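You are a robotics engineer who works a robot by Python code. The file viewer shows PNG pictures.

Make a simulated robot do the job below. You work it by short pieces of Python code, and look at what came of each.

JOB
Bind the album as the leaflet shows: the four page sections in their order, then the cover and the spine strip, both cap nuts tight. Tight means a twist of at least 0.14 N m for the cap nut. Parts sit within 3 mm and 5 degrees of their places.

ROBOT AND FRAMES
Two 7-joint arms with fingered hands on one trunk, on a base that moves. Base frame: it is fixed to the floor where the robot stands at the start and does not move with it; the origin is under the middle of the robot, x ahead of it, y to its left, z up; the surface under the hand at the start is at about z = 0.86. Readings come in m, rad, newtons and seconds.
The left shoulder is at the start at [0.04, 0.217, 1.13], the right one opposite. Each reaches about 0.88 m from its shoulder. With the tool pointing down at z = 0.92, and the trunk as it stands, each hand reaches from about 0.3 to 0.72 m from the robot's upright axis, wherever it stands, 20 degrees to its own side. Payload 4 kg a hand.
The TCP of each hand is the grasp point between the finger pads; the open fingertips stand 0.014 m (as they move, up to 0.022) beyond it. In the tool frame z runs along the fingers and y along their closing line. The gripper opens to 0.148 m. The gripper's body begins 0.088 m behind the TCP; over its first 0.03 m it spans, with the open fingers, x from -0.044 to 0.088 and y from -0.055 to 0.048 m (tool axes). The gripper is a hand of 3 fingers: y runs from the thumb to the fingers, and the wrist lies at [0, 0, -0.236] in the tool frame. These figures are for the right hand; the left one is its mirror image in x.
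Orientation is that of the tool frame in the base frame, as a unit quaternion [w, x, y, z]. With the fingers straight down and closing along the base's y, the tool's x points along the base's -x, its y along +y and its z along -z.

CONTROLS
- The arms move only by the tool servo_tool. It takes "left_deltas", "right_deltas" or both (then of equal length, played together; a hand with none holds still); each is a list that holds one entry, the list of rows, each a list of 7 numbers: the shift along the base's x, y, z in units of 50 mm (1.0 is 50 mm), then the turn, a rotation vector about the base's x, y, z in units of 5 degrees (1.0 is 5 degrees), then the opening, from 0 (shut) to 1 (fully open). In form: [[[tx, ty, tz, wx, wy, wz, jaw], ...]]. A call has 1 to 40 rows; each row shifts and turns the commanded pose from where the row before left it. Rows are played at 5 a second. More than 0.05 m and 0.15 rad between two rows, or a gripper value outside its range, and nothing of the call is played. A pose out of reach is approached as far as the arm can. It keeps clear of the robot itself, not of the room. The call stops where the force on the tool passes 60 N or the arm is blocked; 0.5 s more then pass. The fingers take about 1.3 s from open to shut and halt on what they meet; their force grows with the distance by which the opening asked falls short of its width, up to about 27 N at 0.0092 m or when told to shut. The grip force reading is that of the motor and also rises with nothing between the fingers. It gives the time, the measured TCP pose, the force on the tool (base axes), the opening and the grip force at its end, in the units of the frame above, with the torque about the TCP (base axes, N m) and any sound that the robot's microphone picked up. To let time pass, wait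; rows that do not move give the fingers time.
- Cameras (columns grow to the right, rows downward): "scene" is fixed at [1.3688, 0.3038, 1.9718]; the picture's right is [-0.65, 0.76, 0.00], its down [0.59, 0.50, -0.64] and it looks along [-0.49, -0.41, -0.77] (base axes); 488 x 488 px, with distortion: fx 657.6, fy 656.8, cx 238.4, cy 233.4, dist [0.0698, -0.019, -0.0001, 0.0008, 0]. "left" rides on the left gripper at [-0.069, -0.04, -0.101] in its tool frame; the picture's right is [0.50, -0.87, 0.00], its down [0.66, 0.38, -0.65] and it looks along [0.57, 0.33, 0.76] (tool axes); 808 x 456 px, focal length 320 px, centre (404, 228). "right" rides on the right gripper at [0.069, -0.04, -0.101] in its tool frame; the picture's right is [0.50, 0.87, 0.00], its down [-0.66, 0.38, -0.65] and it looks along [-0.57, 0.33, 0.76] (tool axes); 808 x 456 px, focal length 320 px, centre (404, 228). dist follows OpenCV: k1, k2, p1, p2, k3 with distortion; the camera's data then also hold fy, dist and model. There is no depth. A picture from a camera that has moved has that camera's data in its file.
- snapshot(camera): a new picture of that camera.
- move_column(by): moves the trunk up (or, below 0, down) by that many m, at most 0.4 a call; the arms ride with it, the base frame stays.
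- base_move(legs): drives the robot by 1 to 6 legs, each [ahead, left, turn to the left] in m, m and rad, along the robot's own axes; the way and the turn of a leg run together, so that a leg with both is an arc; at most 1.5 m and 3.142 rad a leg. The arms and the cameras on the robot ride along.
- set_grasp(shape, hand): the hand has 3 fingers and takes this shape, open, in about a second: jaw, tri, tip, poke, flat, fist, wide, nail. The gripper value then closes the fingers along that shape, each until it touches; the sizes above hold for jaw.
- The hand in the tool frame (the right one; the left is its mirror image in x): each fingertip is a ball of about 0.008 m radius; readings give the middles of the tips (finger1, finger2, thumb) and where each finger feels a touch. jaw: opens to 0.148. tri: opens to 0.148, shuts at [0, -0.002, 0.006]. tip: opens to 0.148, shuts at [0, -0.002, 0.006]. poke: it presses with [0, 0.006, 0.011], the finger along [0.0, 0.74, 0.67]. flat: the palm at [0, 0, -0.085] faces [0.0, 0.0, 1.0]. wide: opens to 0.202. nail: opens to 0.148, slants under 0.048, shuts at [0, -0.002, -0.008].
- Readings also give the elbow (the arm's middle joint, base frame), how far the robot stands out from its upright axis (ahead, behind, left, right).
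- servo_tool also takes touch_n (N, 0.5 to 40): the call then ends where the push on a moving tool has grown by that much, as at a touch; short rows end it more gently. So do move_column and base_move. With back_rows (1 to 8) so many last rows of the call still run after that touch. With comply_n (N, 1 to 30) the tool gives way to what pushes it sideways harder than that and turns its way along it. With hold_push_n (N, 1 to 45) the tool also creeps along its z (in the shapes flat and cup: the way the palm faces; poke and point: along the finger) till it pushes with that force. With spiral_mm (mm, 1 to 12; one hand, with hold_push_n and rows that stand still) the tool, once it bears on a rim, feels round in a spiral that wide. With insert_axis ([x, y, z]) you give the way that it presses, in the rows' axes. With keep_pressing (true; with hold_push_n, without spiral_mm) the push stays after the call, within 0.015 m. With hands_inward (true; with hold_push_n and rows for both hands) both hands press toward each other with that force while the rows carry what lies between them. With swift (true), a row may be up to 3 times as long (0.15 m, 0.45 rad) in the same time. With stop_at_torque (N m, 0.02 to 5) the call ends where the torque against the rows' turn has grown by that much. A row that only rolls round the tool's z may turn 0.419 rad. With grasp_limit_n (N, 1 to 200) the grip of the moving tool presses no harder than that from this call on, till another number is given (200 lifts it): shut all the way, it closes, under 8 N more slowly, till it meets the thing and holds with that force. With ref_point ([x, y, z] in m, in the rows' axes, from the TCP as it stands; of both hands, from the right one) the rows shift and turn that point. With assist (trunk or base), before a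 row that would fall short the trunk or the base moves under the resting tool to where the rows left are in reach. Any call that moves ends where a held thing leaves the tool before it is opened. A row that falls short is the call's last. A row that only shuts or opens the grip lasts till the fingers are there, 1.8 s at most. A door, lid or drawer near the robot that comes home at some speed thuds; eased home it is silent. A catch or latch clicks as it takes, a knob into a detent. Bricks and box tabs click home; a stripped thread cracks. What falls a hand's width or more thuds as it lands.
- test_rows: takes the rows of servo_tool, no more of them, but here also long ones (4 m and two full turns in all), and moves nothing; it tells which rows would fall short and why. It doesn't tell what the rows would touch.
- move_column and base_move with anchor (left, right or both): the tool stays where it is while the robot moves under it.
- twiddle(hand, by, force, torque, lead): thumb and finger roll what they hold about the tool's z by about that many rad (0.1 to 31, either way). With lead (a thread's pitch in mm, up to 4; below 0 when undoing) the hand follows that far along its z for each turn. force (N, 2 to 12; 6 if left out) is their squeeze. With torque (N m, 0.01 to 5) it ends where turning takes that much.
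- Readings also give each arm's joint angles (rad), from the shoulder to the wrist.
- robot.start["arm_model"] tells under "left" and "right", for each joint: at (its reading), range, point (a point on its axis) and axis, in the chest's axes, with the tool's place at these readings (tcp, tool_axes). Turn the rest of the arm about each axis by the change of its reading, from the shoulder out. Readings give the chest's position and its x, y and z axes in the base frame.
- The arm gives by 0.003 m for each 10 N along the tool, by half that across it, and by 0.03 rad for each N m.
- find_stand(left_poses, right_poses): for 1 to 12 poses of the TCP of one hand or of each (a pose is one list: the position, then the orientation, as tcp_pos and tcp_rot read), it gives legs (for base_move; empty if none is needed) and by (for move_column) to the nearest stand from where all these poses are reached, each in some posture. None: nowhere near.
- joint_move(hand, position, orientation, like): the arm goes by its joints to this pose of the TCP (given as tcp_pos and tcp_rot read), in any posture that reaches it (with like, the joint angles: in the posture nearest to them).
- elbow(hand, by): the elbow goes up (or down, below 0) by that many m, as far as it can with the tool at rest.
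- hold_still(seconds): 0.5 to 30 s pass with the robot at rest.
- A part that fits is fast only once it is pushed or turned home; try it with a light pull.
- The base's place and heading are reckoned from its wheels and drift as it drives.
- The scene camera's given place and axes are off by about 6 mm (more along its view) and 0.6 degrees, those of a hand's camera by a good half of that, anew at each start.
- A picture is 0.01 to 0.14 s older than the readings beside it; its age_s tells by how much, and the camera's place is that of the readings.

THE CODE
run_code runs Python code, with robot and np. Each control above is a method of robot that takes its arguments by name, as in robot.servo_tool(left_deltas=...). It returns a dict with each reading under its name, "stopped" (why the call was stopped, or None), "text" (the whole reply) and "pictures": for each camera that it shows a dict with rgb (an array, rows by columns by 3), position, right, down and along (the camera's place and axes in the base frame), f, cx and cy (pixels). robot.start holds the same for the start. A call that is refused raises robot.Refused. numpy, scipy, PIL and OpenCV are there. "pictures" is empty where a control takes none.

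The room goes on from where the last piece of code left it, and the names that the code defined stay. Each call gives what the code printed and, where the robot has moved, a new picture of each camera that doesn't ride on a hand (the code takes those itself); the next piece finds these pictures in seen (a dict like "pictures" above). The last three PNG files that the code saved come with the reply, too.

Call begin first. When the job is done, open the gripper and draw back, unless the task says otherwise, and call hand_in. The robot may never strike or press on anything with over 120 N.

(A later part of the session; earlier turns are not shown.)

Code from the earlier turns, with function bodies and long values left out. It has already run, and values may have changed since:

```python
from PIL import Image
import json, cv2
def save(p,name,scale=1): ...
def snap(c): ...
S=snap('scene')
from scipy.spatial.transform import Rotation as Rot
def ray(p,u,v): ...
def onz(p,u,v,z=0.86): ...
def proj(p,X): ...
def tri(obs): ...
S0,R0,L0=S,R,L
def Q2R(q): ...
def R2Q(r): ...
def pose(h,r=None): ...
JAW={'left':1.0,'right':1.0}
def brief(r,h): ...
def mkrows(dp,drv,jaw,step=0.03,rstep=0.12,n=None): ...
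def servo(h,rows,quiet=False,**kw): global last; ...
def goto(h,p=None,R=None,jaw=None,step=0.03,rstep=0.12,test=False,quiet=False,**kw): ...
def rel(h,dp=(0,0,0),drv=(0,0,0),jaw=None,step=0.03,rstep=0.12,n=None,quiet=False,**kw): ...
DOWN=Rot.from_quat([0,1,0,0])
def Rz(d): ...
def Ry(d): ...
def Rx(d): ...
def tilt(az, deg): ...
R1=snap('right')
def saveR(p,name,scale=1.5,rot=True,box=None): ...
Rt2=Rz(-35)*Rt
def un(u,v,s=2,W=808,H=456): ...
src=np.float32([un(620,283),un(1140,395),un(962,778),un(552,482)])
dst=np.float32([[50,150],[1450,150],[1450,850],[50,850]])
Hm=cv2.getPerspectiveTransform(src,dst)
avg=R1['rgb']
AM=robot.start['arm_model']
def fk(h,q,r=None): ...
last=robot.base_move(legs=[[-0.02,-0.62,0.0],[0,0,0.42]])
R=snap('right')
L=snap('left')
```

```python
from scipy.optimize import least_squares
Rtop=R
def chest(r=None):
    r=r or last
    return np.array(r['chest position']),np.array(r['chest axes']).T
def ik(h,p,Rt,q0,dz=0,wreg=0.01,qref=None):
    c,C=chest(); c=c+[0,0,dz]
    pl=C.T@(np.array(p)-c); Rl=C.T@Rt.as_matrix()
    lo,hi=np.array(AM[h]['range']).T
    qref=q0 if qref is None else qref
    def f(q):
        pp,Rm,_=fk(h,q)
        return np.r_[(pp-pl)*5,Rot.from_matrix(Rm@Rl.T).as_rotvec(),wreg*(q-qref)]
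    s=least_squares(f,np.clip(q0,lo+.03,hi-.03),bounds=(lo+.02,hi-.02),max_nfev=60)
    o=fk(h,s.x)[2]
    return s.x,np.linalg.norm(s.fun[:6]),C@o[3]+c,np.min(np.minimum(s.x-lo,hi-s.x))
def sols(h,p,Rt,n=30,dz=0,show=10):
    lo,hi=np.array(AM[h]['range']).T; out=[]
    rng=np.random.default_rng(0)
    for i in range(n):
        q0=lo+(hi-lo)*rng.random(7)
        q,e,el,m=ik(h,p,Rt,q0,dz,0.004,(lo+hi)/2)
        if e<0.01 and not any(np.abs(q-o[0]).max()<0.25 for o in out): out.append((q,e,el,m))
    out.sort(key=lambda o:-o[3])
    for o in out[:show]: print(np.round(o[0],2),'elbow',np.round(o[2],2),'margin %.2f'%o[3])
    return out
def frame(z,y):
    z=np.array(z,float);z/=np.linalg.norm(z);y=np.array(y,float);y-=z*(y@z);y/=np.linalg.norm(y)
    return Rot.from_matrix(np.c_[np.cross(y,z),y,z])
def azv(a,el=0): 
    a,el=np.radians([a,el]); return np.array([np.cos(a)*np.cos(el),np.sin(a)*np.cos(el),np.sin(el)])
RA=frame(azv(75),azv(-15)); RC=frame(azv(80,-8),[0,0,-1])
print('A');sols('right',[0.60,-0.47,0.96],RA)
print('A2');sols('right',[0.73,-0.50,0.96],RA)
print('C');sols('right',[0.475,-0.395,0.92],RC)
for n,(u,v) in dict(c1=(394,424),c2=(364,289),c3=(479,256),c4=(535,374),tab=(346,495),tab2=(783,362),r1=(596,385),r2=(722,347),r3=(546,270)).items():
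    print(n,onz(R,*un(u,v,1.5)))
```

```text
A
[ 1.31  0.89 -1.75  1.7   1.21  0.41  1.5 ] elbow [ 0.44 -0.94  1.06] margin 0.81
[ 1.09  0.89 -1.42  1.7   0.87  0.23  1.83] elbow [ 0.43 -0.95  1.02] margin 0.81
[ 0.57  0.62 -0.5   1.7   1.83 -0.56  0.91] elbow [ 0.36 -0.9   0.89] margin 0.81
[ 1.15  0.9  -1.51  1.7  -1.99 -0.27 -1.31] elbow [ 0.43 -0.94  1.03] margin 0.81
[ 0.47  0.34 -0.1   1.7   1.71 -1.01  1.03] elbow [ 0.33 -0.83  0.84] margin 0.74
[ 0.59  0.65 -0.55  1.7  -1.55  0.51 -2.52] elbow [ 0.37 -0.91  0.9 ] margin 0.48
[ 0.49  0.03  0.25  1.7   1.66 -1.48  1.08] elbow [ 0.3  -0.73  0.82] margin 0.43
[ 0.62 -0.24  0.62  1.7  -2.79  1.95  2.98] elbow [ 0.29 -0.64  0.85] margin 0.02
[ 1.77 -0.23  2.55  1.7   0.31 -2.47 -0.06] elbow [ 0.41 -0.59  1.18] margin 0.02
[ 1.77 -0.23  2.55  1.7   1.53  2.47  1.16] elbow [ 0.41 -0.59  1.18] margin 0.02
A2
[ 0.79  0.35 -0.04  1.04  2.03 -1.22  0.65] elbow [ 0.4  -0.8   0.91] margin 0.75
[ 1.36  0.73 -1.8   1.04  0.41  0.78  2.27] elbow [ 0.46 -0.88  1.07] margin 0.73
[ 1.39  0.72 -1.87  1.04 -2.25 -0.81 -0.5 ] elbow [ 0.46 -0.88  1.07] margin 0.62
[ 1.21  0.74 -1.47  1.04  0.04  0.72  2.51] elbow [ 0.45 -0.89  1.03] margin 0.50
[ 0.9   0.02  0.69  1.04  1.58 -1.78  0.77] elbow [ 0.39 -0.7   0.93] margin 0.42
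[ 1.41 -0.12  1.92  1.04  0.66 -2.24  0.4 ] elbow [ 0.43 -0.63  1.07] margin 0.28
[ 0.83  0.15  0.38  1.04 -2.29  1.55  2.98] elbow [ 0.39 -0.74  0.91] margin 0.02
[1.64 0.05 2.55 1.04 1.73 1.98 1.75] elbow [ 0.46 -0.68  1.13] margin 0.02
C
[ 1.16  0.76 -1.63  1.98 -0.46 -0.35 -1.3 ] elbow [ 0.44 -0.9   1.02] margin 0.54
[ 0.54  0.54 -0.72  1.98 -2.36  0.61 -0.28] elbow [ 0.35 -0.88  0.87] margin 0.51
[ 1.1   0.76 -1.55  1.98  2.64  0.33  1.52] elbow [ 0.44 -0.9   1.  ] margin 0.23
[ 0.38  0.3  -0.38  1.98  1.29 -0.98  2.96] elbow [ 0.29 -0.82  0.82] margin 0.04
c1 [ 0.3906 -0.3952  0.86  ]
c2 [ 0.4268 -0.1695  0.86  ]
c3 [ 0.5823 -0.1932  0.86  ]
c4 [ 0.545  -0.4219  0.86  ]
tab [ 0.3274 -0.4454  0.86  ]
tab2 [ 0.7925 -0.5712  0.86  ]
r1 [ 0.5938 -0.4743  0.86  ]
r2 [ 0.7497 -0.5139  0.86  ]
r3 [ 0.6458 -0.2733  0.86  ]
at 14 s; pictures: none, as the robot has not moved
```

```python
views={}
def shot(h,name):
    r=robot.snapshot(camera=h); p=r['pictures'][h]
    p['tcp']=pose(h); views[name]=p; return p
t=goto('right',[0.47,-0.33,1.07],Rz(0)*DOWN,test=True)
goto('right',[0.47,-0.33,1.07],Rz(0)*DOWN); shot('right','a')
goto('right',[0.48,-0.31,1.05],Rz(70)*DOWN); shot('right','b')
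goto('right',[0.58,-0.50,1.10],Rz(40)*DOWN); shot('right','c')
for n in 'abc': saveR(views[n],n+'.png',2,rot=False)
print(last['right_joint angles'])
```

```text
right hand would fall short: row 4, 5, 6, 7, 8, 9, 10, 11, 12, 13 (row 4: joint 2 at its end (1 is at the shoulder); short by 0.019 m and 0.017 rad; another posture of the arm reaches the last pose; with assist the robot looks for a place from which the rows are in reach)
right fingertips at the last pose, as now bent (base frame): [[0.399, -0.29, 1.063], [0.541, -0.29, 1.064], [0.47, -0.413, 1.063]]
right t 15.6 pos [0.4699, -0.584, 1.1669] q [-0.004, -0.15, 0.989, 0.009] F [0.0, -0.7, 0.3] T [-0.04, -0.06, 0.0] w 0.148 gf 0.1 stop None
right t 16.2 pos [0.4698, -0.5822, 1.167] q [-0.008, -0.151, 0.988, 0.013] F [0.1, -0.7, 0.4] T [-0.01, 0.01, -0.03] w 0.148 gf 0.1 stop None
right t 16.9 pos [0.4768, -0.5778, 1.164] q [-0.007, -0.151, 0.988, 0.025] F [-0.2, 0.0, 0.7] T [-0.01, 0.01, -0.01] w 0.148 gf 0.1 stop None
[-0.995, 2.555, 1.566, 1.567, -1.899, 2.307, 1.92]
at 17 s; pictures: scene, a.png, b.png, c.png
```

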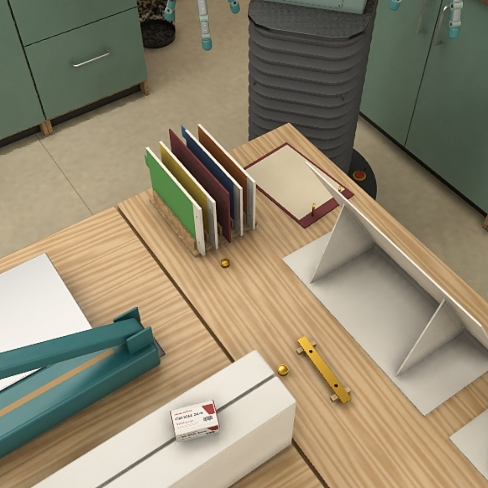

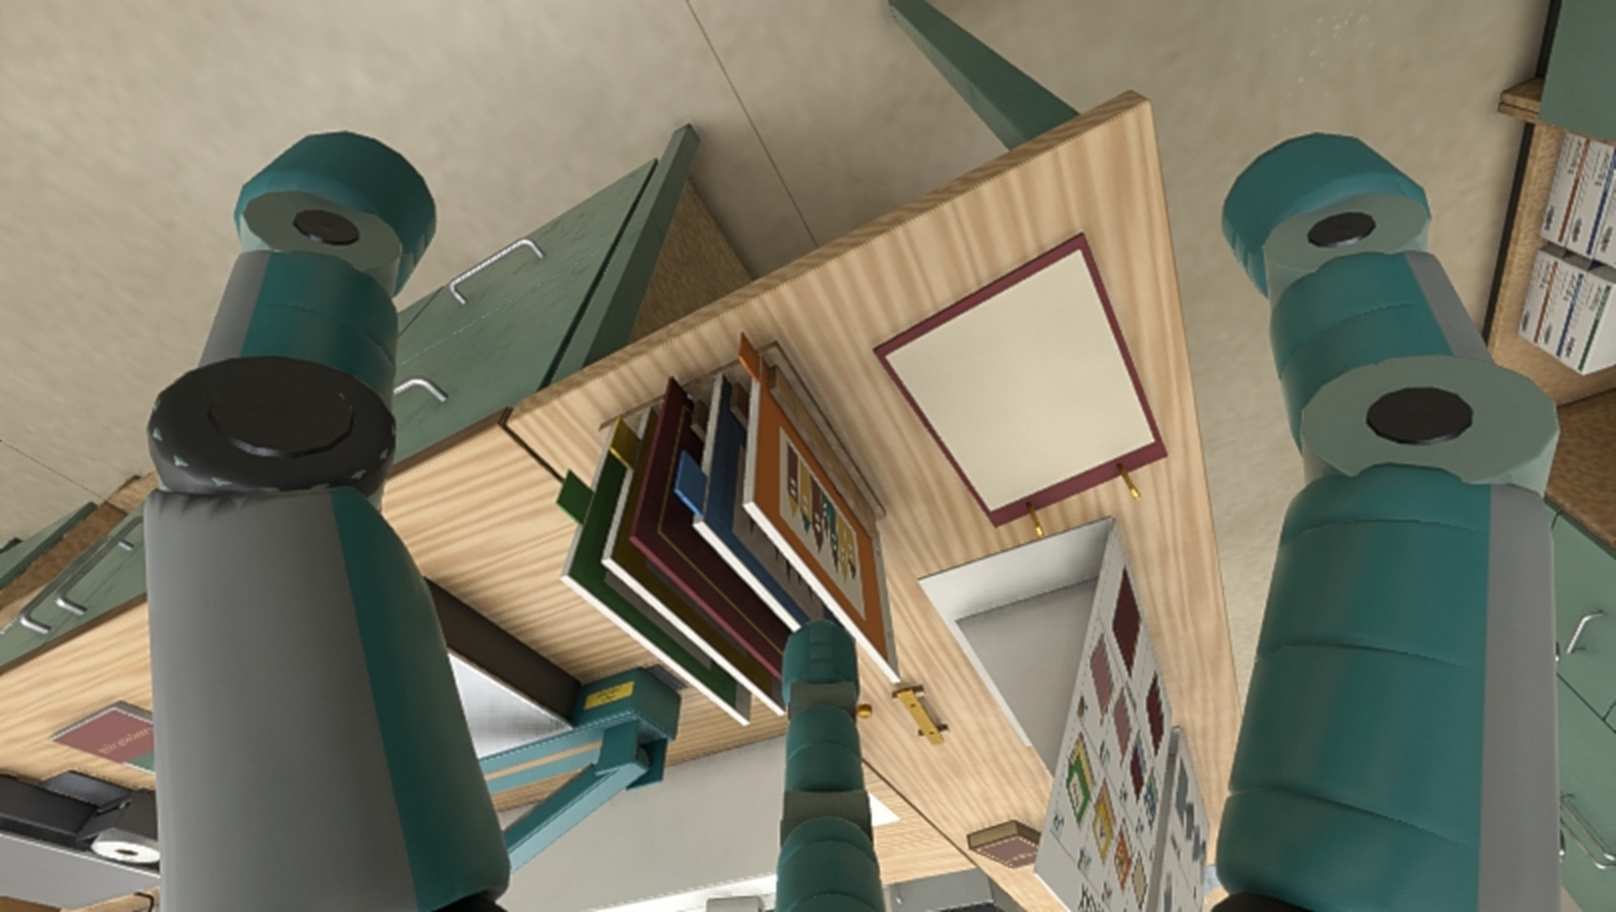

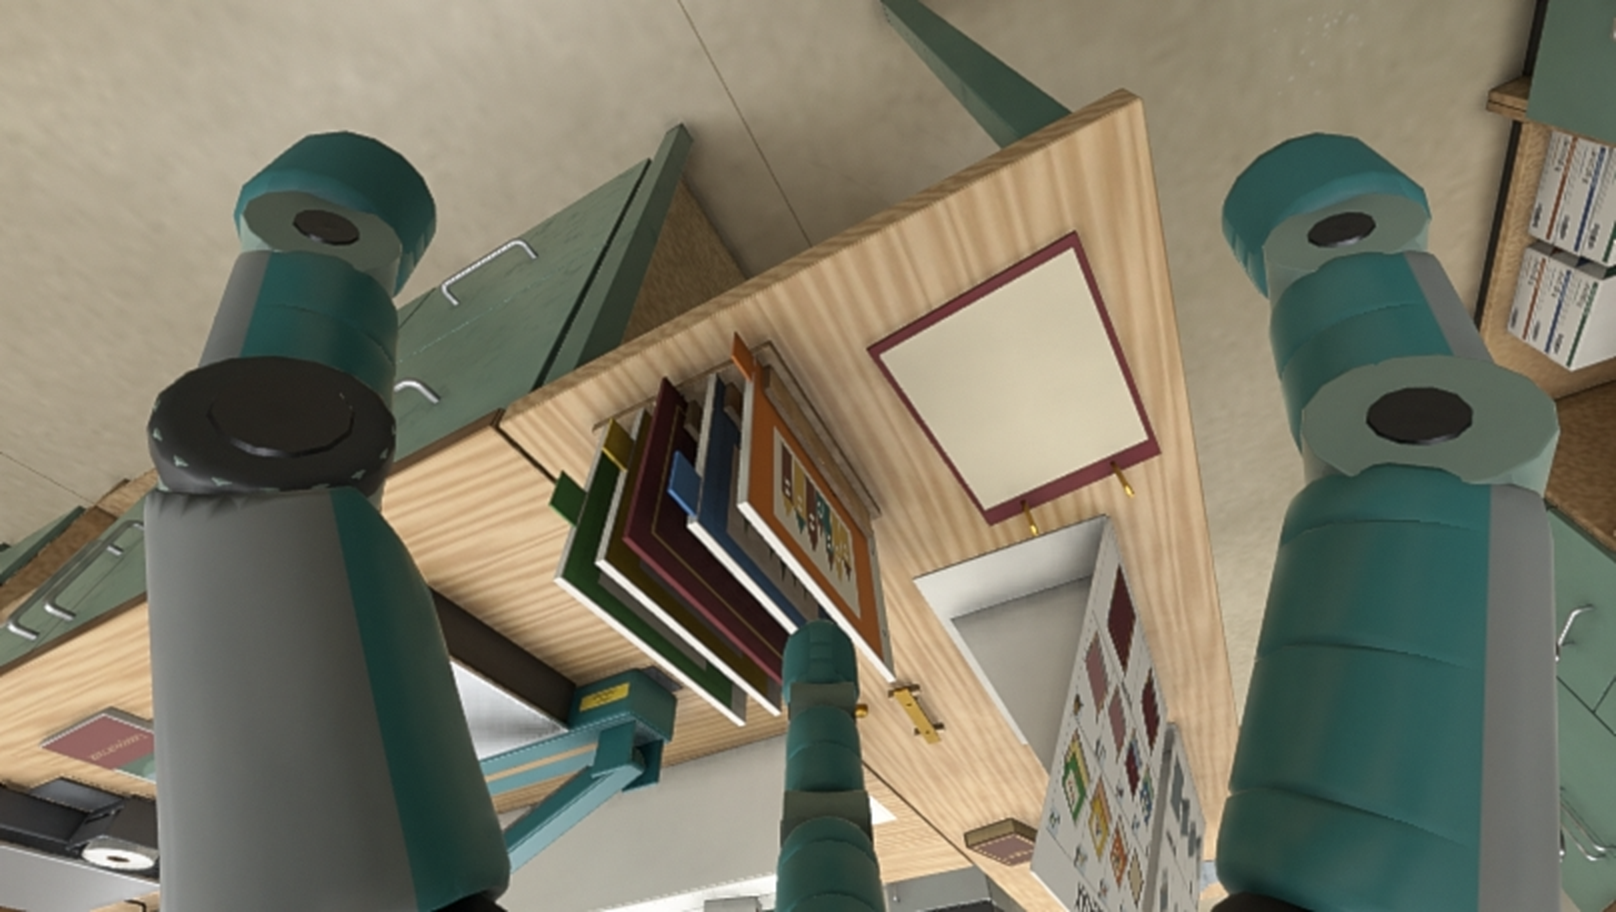

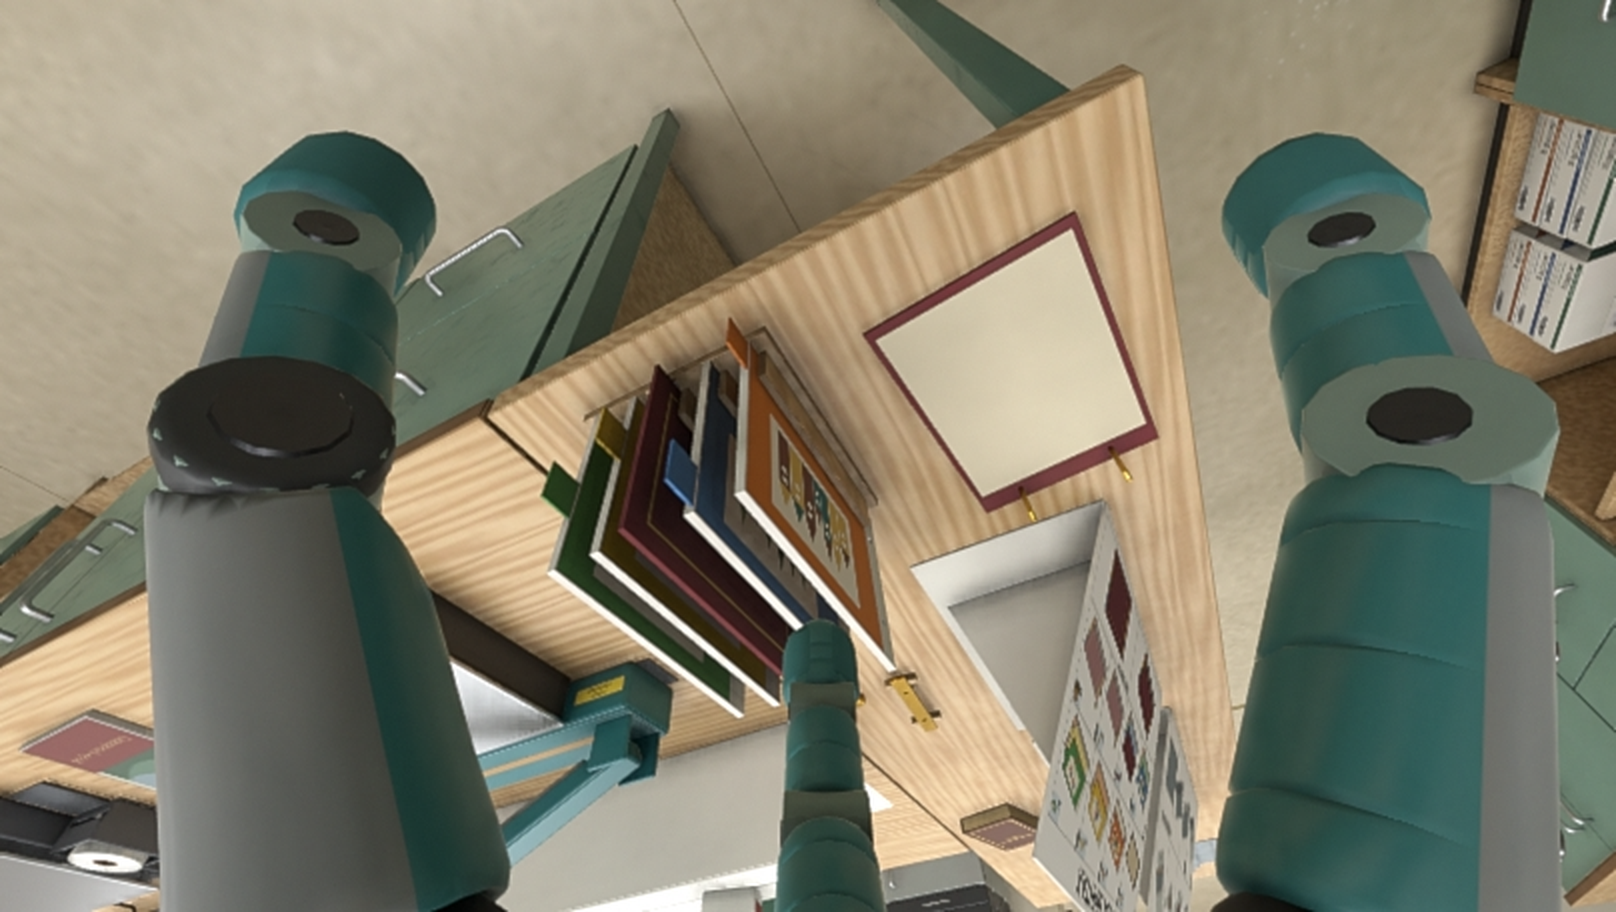

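```python
def goto(h,p=None,R=None,jaw=None,step=0.03,rstep=0.12,test=False,quiet=False,check=True,**kw):
    p0,R0_=pose(h)
    dp=np.zeros(3) if p is None else np.array(p)-p0
    drv=np.zeros(3) if R is None else (R*R0_.inv()).as_rotvec()
    rows=mkrows(dp,drv,JAW[h] if jaw is None else jaw,step,rstep)
    if test or check:
        t=robot.test_rows(**{h+'_deltas':[rows[:40]]})
        if test: print(t['text']); return t
        if 'every row is in reach' not in t['text']:
            raise RuntimeError(t['text'])
    return servo(h,rows,quiet=quiet,**kw)
def jmove(h,p,R,like=None):
    global last
    kw={} if like is None else dict(like=[float(x) for x in like])
    last=robot.joint_move(hand=h,position=[float(x) for x in p],orientation=[float(x) for x in R2Q(R)],**kw)
    brief(last,h); print(last[h+'_joint angles'],last[h+'_elbow']); return last
goto('right',[0.48,-0.80,1.2],Rz(25)*DOWN)
print(last['right_joint angles'])
o=sols('right',[0.48,-0.80,1.2],Rz(25)*DOWN)
print();o2=sols('right',[0.55,-0.68,1.15],RA)
```

```text
right t 19.8 pos [0.4772, -0.8003, 1.1995] q [0.0, -0.216, 0.976, 0.001] F [-0.6, -1.5, -0.2] T [0.01, -0.02, 0.02] w 0.148 gf 0.0 stop None
[-0.471, 2.154, 1.054, 1.696, -1.948, 2.508, 1.248]
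[ 2.72  0.96 -2.2   1.67 -1.86  2.41  1.27] elbow [ 0.33 -1.01  1.33] margin 0.25
[ 2.04 -0.32  1.17  1.67 -0.97 -2.71 -1.99] elbow [ 0.35 -0.59  1.3 ] margin 0.08
[ 2.54 -0.33  1.92  1.67  0.07  1.89 -0.19] elbow [ 0.26 -0.63  1.42] margin 0.07
[ 2.23 -0.37  1.46  1.67 -1.39 -2.3  -2.16] elbow [ 0.32 -0.59  1.35] margin 0.04
[ 2.34 -0.37  1.62  1.67  0.09  2.13 -0.51] elbow [ 0.29 -0.6   1.37] margin 0.03
[-0.11  2.55  0.2   1.67 -1.17  1.81  1.23] elbow [ 0.25 -0.96  1.43] margin 0.02

[-0.2   1.96 -0.09  2.04  0.78  0.69  2.14] elbow [ 0.3  -1.09  1.26] margin 0.47
[ 0.32  1.21  0.07  2.04  2.33 -0.73  1.15] elbow [ 0.32 -1.08  1.02] margin 0.47
[ 0.31  1.27  0.02  2.04 -1.08  0.66 -2.43] elbow [ 0.31 -1.09  1.04] margin 0.47
[-0.21  2.02 -0.13  2.04 -1.9  -0.77 -0.69] elbow [ 0.3  -1.08  1.28] margin 0.47
[2.51 0.35 2.49 2.04 0.89 2.11 1.26] elbow [ 0.37 -0.84  1.39] margin 0.08
[ 2.52  0.36  2.5   2.04 -0.83 -2.08 -0.45] elbow [ 0.36 -0.84  1.39] margin 0.07
[ 2.56  1.51 -2.55  2.04 -0.01  0.44  2.98] elbow [ 0.3  -1.11  1.15] margin 0.02
at 20 s; pictures: scene
```

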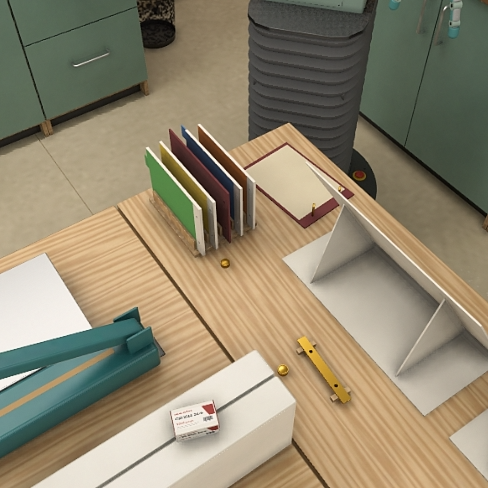

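```python
jmove('right',[0.55,-0.72,1.15],RA,like=[0.31,1.27,0.02,2.04,-1.08,0.66,-2.43])
shot('right','d'); saveR(views['d'],'a.png',2,rot=False)
```

```text
right t 24.7 pos [0.5493, -0.72, 1.1496] q [-0.431, 0.561, 0.431, 0.561] F [0.8, -0.1, 0.2] T [-0.03, 0.01, 0.0] w 0.148 gf 0.1 stop None
[0.188, 1.81, -0.347, 2.007, -2.429, -0.66, -0.283] [0.2751, -1.1223, 1.2147]
at 25 s; pictures: scene, a.png
```

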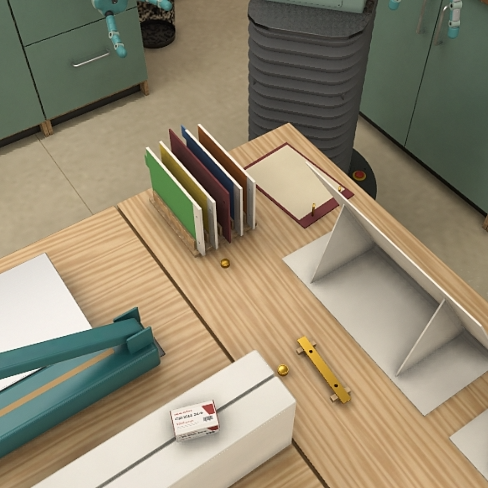

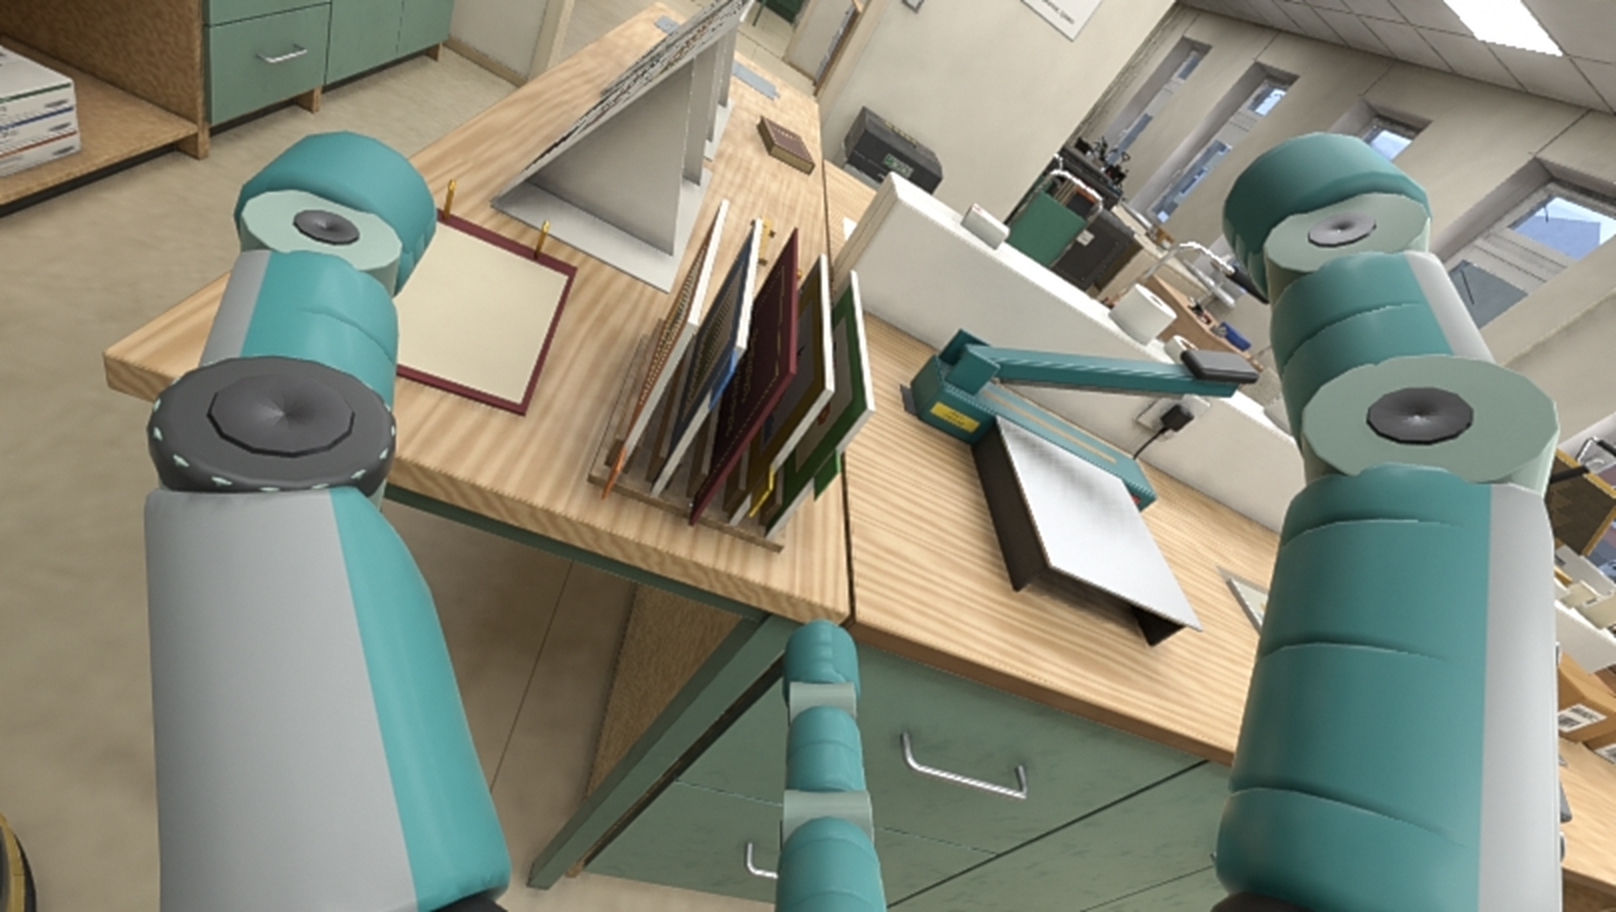

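```python
def px(u,v,s=2): return ((u+0.5)/s-0.5,(v+0.5)/s-0.5)
A,D=views['a'],views['d']
pts={'o_top_near':[(A,747,505),(D,692,321)],'o_top_far':[(A,897,680),(D,725,201)],
'b_top_near':[(A,696,525),(D,742,347)],'c_top_near':[(A,632,541),(D,793,372)],'y_top_near':[(A,605,561),(D,830,391)],'g_top_near':[(A,564,578),(D,870,409)],
'g_top_far':[(A,748,722),(D,853,271)],'y_top_far':[(A,782,713),(D,823,256)],
'post_far':[(A,1040,533),(D,546,223)],'post_near':[(A,1136,496),(D,451,181)],'c4':[(A,875,351),(D,526,414)],'c3':[(A,995,526),(D,577,267)],'tabcorner':[(A,1147,97),(D,104,353)]}
for n,o in pts.items(): print(n,tri([(p,*px(u,v)) for p,u,v in o]))
for yaw in (150,200,240):
    print(yaw); sols('left',[0.42,-0.22,1.05],Rz(yaw)*DOWN,n=20,show=5)
print(last['left_joint angles'])
```

```text
o_top_near (array([ 0.6124, -0.473 ,  1.0116]), [0.0008, 0.0008])
o_top_far (array([ 0.6704, -0.257 ,  1.0081]), [0.0011, 0.0011])
b_top_near (array([ 0.6471, -0.481 ,  1.0098]), [0.0009, 0.0009])
c_top_near (array([ 0.6763, -0.5028,  1.0178]), [0.0012, 0.0012])
y_top_near (array([ 0.7123, -0.498 ,  1.009 ]), [0.0013, 0.0013])
g_top_near (array([ 0.7429, -0.5067,  1.0102]), [0.0013, 0.0013])
g_top_far (array([ 0.799 , -0.2935,  1.0099]), [0.0006, 0.0006])
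y_top_far (array([ 0.7691, -0.2832,  1.0083]), [0.0014, 0.0014])
post_far (array([ 0.545 , -0.1906,  0.8912]), [0.0009, 0.0009])
post_near (array([ 0.4627, -0.1753,  0.8903]), [0.0018, 0.0018])
c4 (array([ 0.5501, -0.4093,  0.8437]), [0.0001, 0.0001])
c3 (array([ 0.5856, -0.1811,  0.8508]), [0.0007, 0.0007])
tabcorner (array([ 0.322 , -0.4355,  0.8444]), [0.0002, 0.0002])
150
[ 2.14  0.41 -2.13  1.3  -1.52  1.74  0.78] elbow [ 0.15 -0.17  1.3 ] margin 0.43
[ 1.8   0.48 -1.47  1.3   2.56 -2.31 -0.84] elbow [ 0.16 -0.14  1.21] margin 0.30
200
[ 2.16  0.4  -2.17  1.3  -1.48  1.72  1.65] elbow [ 0.15 -0.17  1.31] margin 0.40
[ 1.85  0.49 -1.56  1.3   2.56 -2.22 -0.04] elbow [ 0.16 -0.14  1.22] margin 0.30
240
[ 2.15  0.41 -2.15  1.3  -1.5   1.73  2.35] elbow [ 0.15 -0.17  1.31] margin 0.41
[ 1.89  0.49 -1.64  1.3   2.56 -2.15  0.61] elbow [ 0.16 -0.14  1.23] margin 0.30
[2.613, 0.918, -1.963, 1.822, -1.768, 2.388, -1.581]
at 25 s; pictures: none, as the robot has not moved
```

```python
goto('left',[0.33,-0.22,1.15],Rz(110)*DOWN)
goto('left',[0.43,-0.22,1.03],Rz(180)*DOWN)
print(last['left_joint angles'],last['left_elbow'])
shot('left','e'); saveR(views['e'],'a.png',2,rot=False)
```

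```text
left t 28.2 pos [0.3304, -0.22, 1.1495] q [-0.001, 0.818, -0.575, -0.003] F [-1.3, 0.6, 0.7] T [0.03, -0.02, 0.03] w 0.1476 gf 0.0 stop None
left t 30.9 pos [0.4317, -0.2188, 1.0272] q [-0.001, 1.0, 0.003, 0.0] F [0.1, -0.8, 0.3] T [-0.03, 0.01, 0.01] w 0.1476 gf 0.1 stop None
[1.871, 0.485, -1.667, 1.309, -2.032, 2.07, 1.267] [0.1587, -0.1444, 1.2306]
at 31 s; pictures: scene, a.png
```

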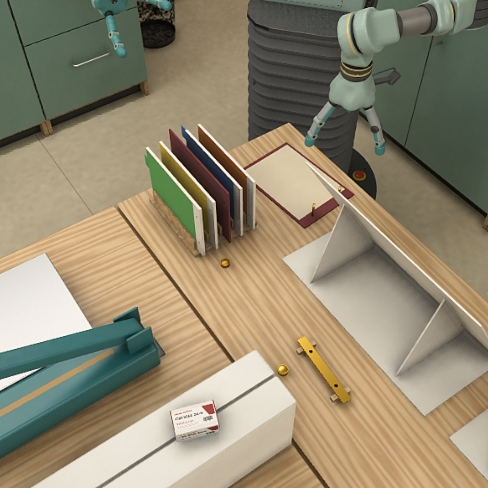

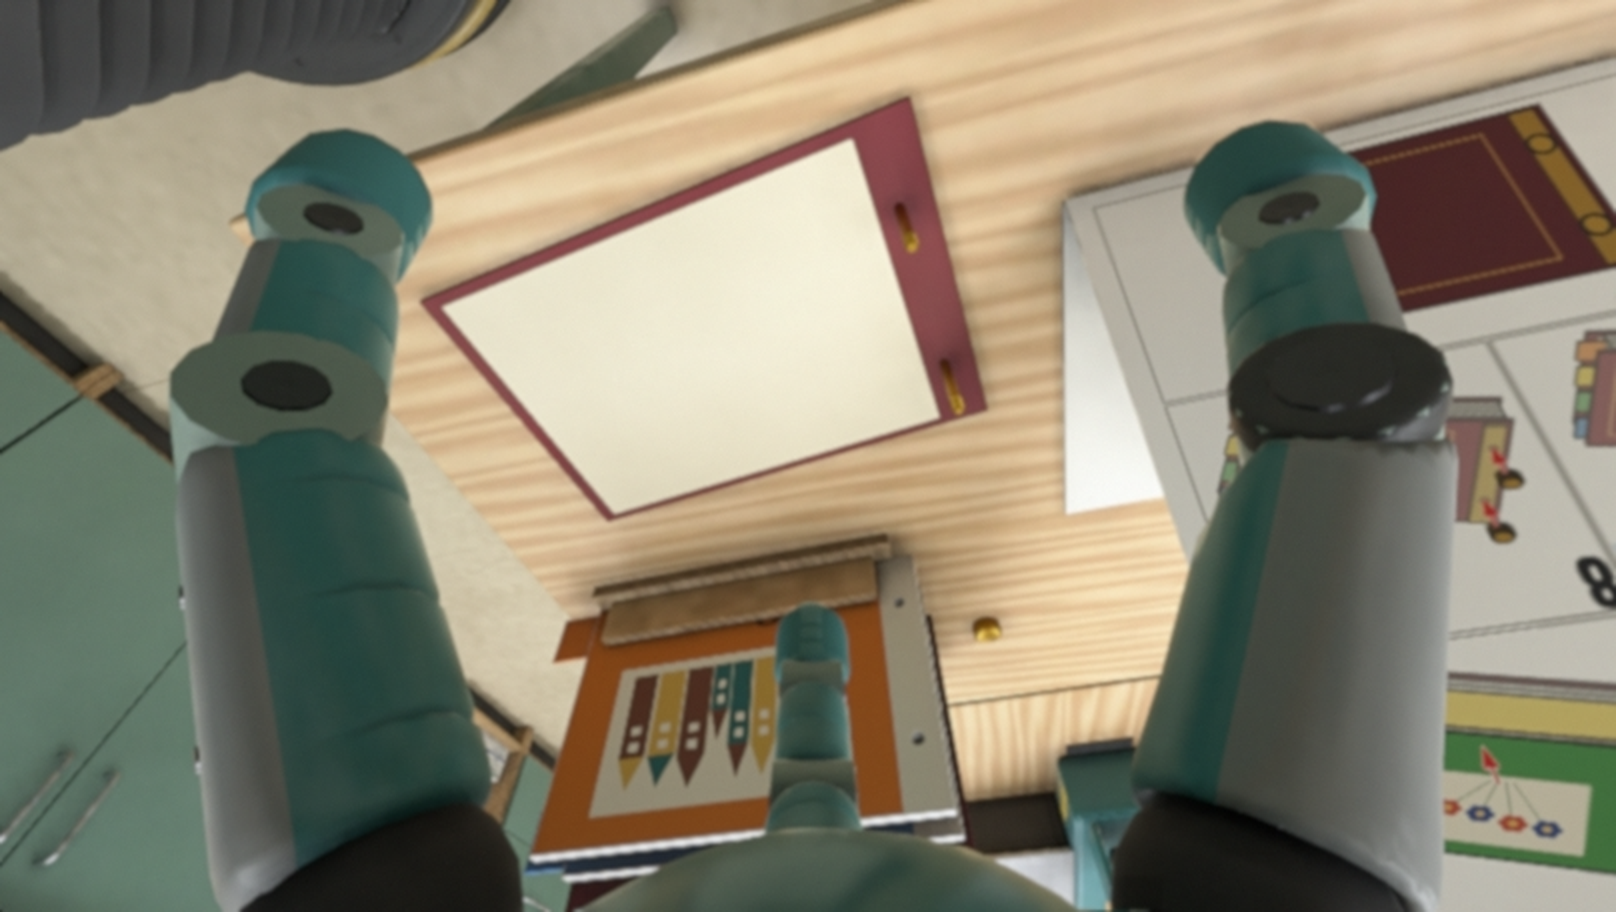

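```python
cal=[('e1',[0.43,-0.26,1.02],Rz(140)*DOWN),('e2',[0.46,-0.30,1.02],Rz(100)*DOWN),('e3',[0.40,-0.30,1.0],Rz(215)*DOWN),
('e4',[0.42,-0.27,0.97],tilt(0,15)*Rz(190)*DOWN),('e5',[0.44,-0.25,1.08],tilt(-60,15)*Rz(160)*DOWN)]
for n,p,Rr in cal:
    try:
        goto('left',p,Rr); shot('left',n)
    except RuntimeError as e: print(n,e)
def montage(names,fn,cols=2,scale=1):
    ims=[views[n]['rgb'] for n in names if n in views]
    while len(ims)%cols: ims.append(np.zeros_like(ims[0]))
    im=Image.fromarray(np.vstack([np.hstack(ims[i:i+cols]) for i in range(0,len(ims),cols)]))
    im.resize((int(im.width*scale),int(im.height*scale)),Image.LANCZOS).save(fn)
montage(['e','e1','e2','e3','e4','e5'],'a.png')
```

```text
left t 32.7 pos [0.429, -0.2612, 1.0223] q [-0.002, 0.94, -0.342, 0.0] F [-0.1, -0.2, 0.7] T [-0.02, -0.02, -0.01] w 0.1476 gf 0.1 stop None
left t 34.4 pos [0.4611, -0.2985, 1.0188] q [0.002, 0.766, -0.643, 0.001] F [0.1, -0.2, 0.2] T [0.02, -0.01, -0.03] w 0.1476 gf 0.1 stop None
left t 38.4 pos [0.3981, -0.3008, 0.9999] q [-0.002, 0.954, 0.301, -0.001] F [-0.1, 0.4, 0.6] T [0.02, -0.03, 0.0] w 0.1476 gf 0.0 stop None
left t 39.9 pos [0.4214, -0.2695, 0.9682] q [0.015, 0.988, 0.085, 0.129] F [-0.8, 0.2, 0.5] T [-0.03, -0.01, -0.01] w 0.1476 gf 0.0 stop None
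left t 41.3 pos [0.4376, -0.2496, 1.0829] q [0.1, 0.976, -0.173, 0.085] F [-0.3, -0.6, 0.0] T [0.01, 0.02, 0.02] w 0.1476 gf 0.0 stop None
at 41 s; pictures: scene, a.png
```

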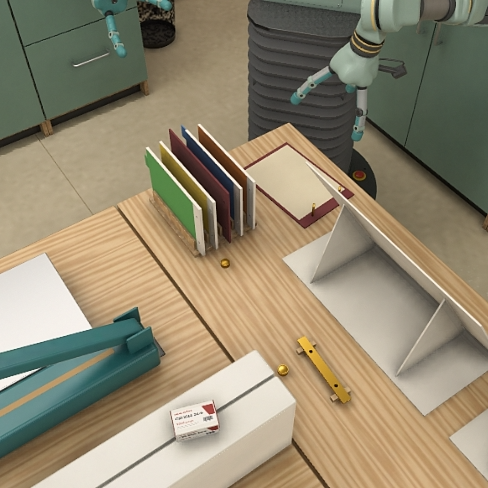

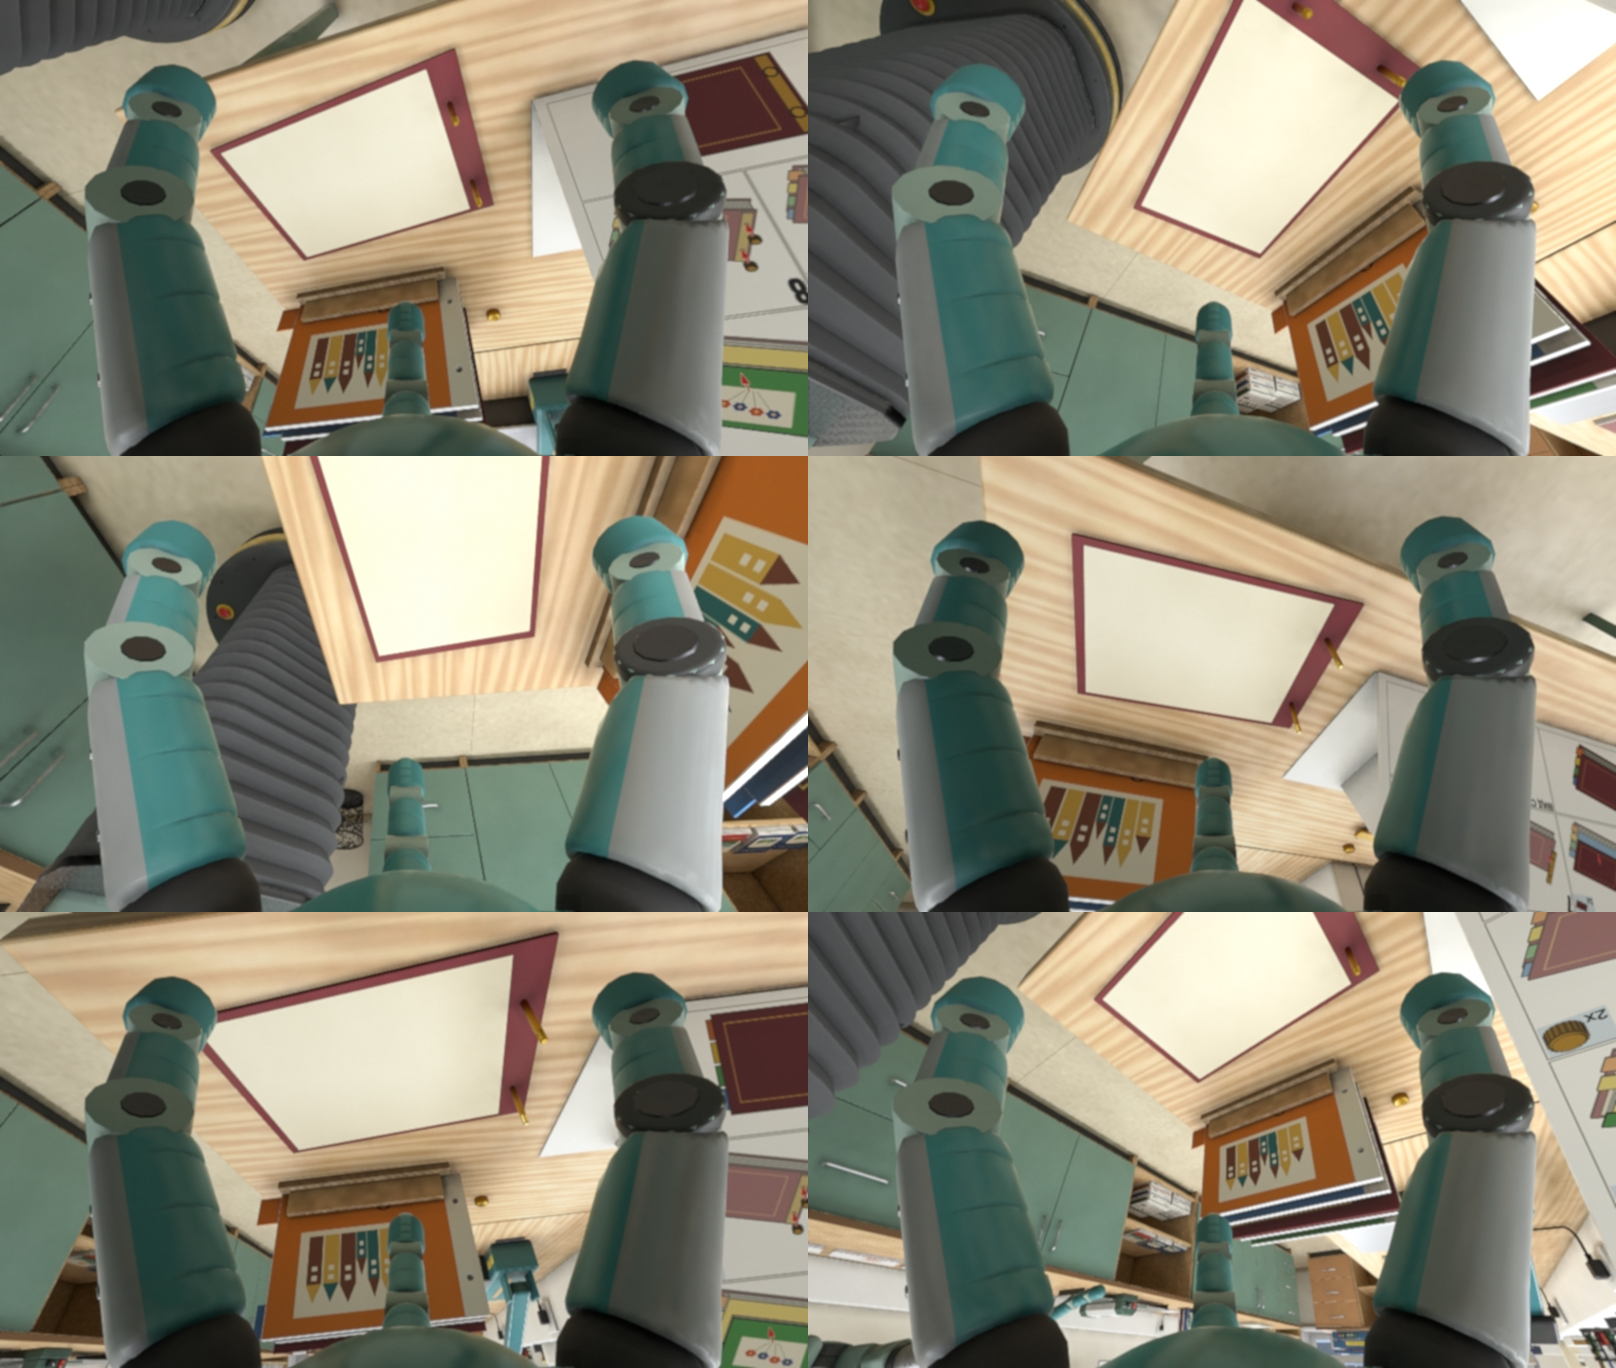

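```python
goto('left',[0.30,-0.15,1.10],Rz(170)*DOWN)
cal=[('f1',[0.46,-0.52,1.02],RA),('f2',[0.46,-0.50,1.02],frame(azv(80,-20),azv(-10,-45))),('f3',[0.47,-0.48,1.00],frame(azv(80,-15),[0,0,-1])),
('f4',[0.46,-0.42,1.02],frame(azv(75,-40),[0,0,-1])),('f5',[0.44,-0.40,1.02],frame(azv(60,-40),azv(-20,-20)))]
for n,p,Rr in cal:
    try:
        goto('right',p,Rr); shot('right',n); print(last['right_joint angles'],last['right_elbow'])
    except RuntimeError as e: print(n,e)
montage(['f1','f2','f3','f4','f5'],'a.png')
```

```text
left t 43.0 pos [0.3011, -0.149, 1.0992] q [-0.001, 0.996, -0.086, 0.003] F [-0.3, 0.5, 0.1] T [0.01, 0.01, 0.04] w 0.1476 gf 0.0 stop None
right t 45.4 pos [0.4555, -0.5248, 1.0179] q [-0.431, 0.561, 0.429, 0.561] F [-0.4, -0.3, -0.1] T [0.01, 0.02, -0.02] w 0.148 gf 0.0 stop None
[-1.121, 2.26, 0.454, 2.386, -0.859, -1.063, -1.873] [0.433, -0.9521, 1.2111]
right t 47.3 pos [0.4619, -0.497, 1.0224] q [-0.505, 0.776, 0.261, 0.273] F [-1.1, -0.2, 0.1] T [-0.03, -0.01, -0.01] w 0.148 gf 0.0 stop None
[-0.916, 2.309, 0.576, 2.323, -0.599, -0.45, -1.407] [0.4215, -0.9435, 1.2649]
right t 49.2 pos [0.4715, -0.4791, 0.9992] q [-0.606, 0.791, -0.069, 0.053] F [0.0, 0.0, -0.5] T [-0.01, 0.03, -0.04] w 0.148 gf 0.2 stop None
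[-1.173, 2.271, 0.752, 2.258, -0.642, -0.504, -0.658] [0.4414, -0.9416, 1.2098]
right t 51.6 pos [0.4591, -0.4189, 1.0205] q [-0.418, 0.899, -0.12, 0.054] F [-0.3, -0.5, 0.5] T [-0.01, 0.01, 0.01] w 0.148 gf 0.1 stop None
[-1.009, 2.555, 0.99, 2.157, 1.091, -0.564, -1.82] [0.4408, -0.8524, 1.2874]
f5 right hand would fall short: row 6, 7, 8, 9, 10, 11 (row 6: joint 1, 2 at its end (1 is at the shoulder); short by 0.003 m and 0.105 rad; another posture of the arm reaches the last pose; with assist the robot looks for a place from which the rows are in reach)
right fingertips at the last pose, as now bent (base frame): [[0.509, -0.389, 1.064], [0.444, -0.455, 0.957], [0.378, -0.35, 1.027]]
at 52 s; pictures: scene, a.png
```

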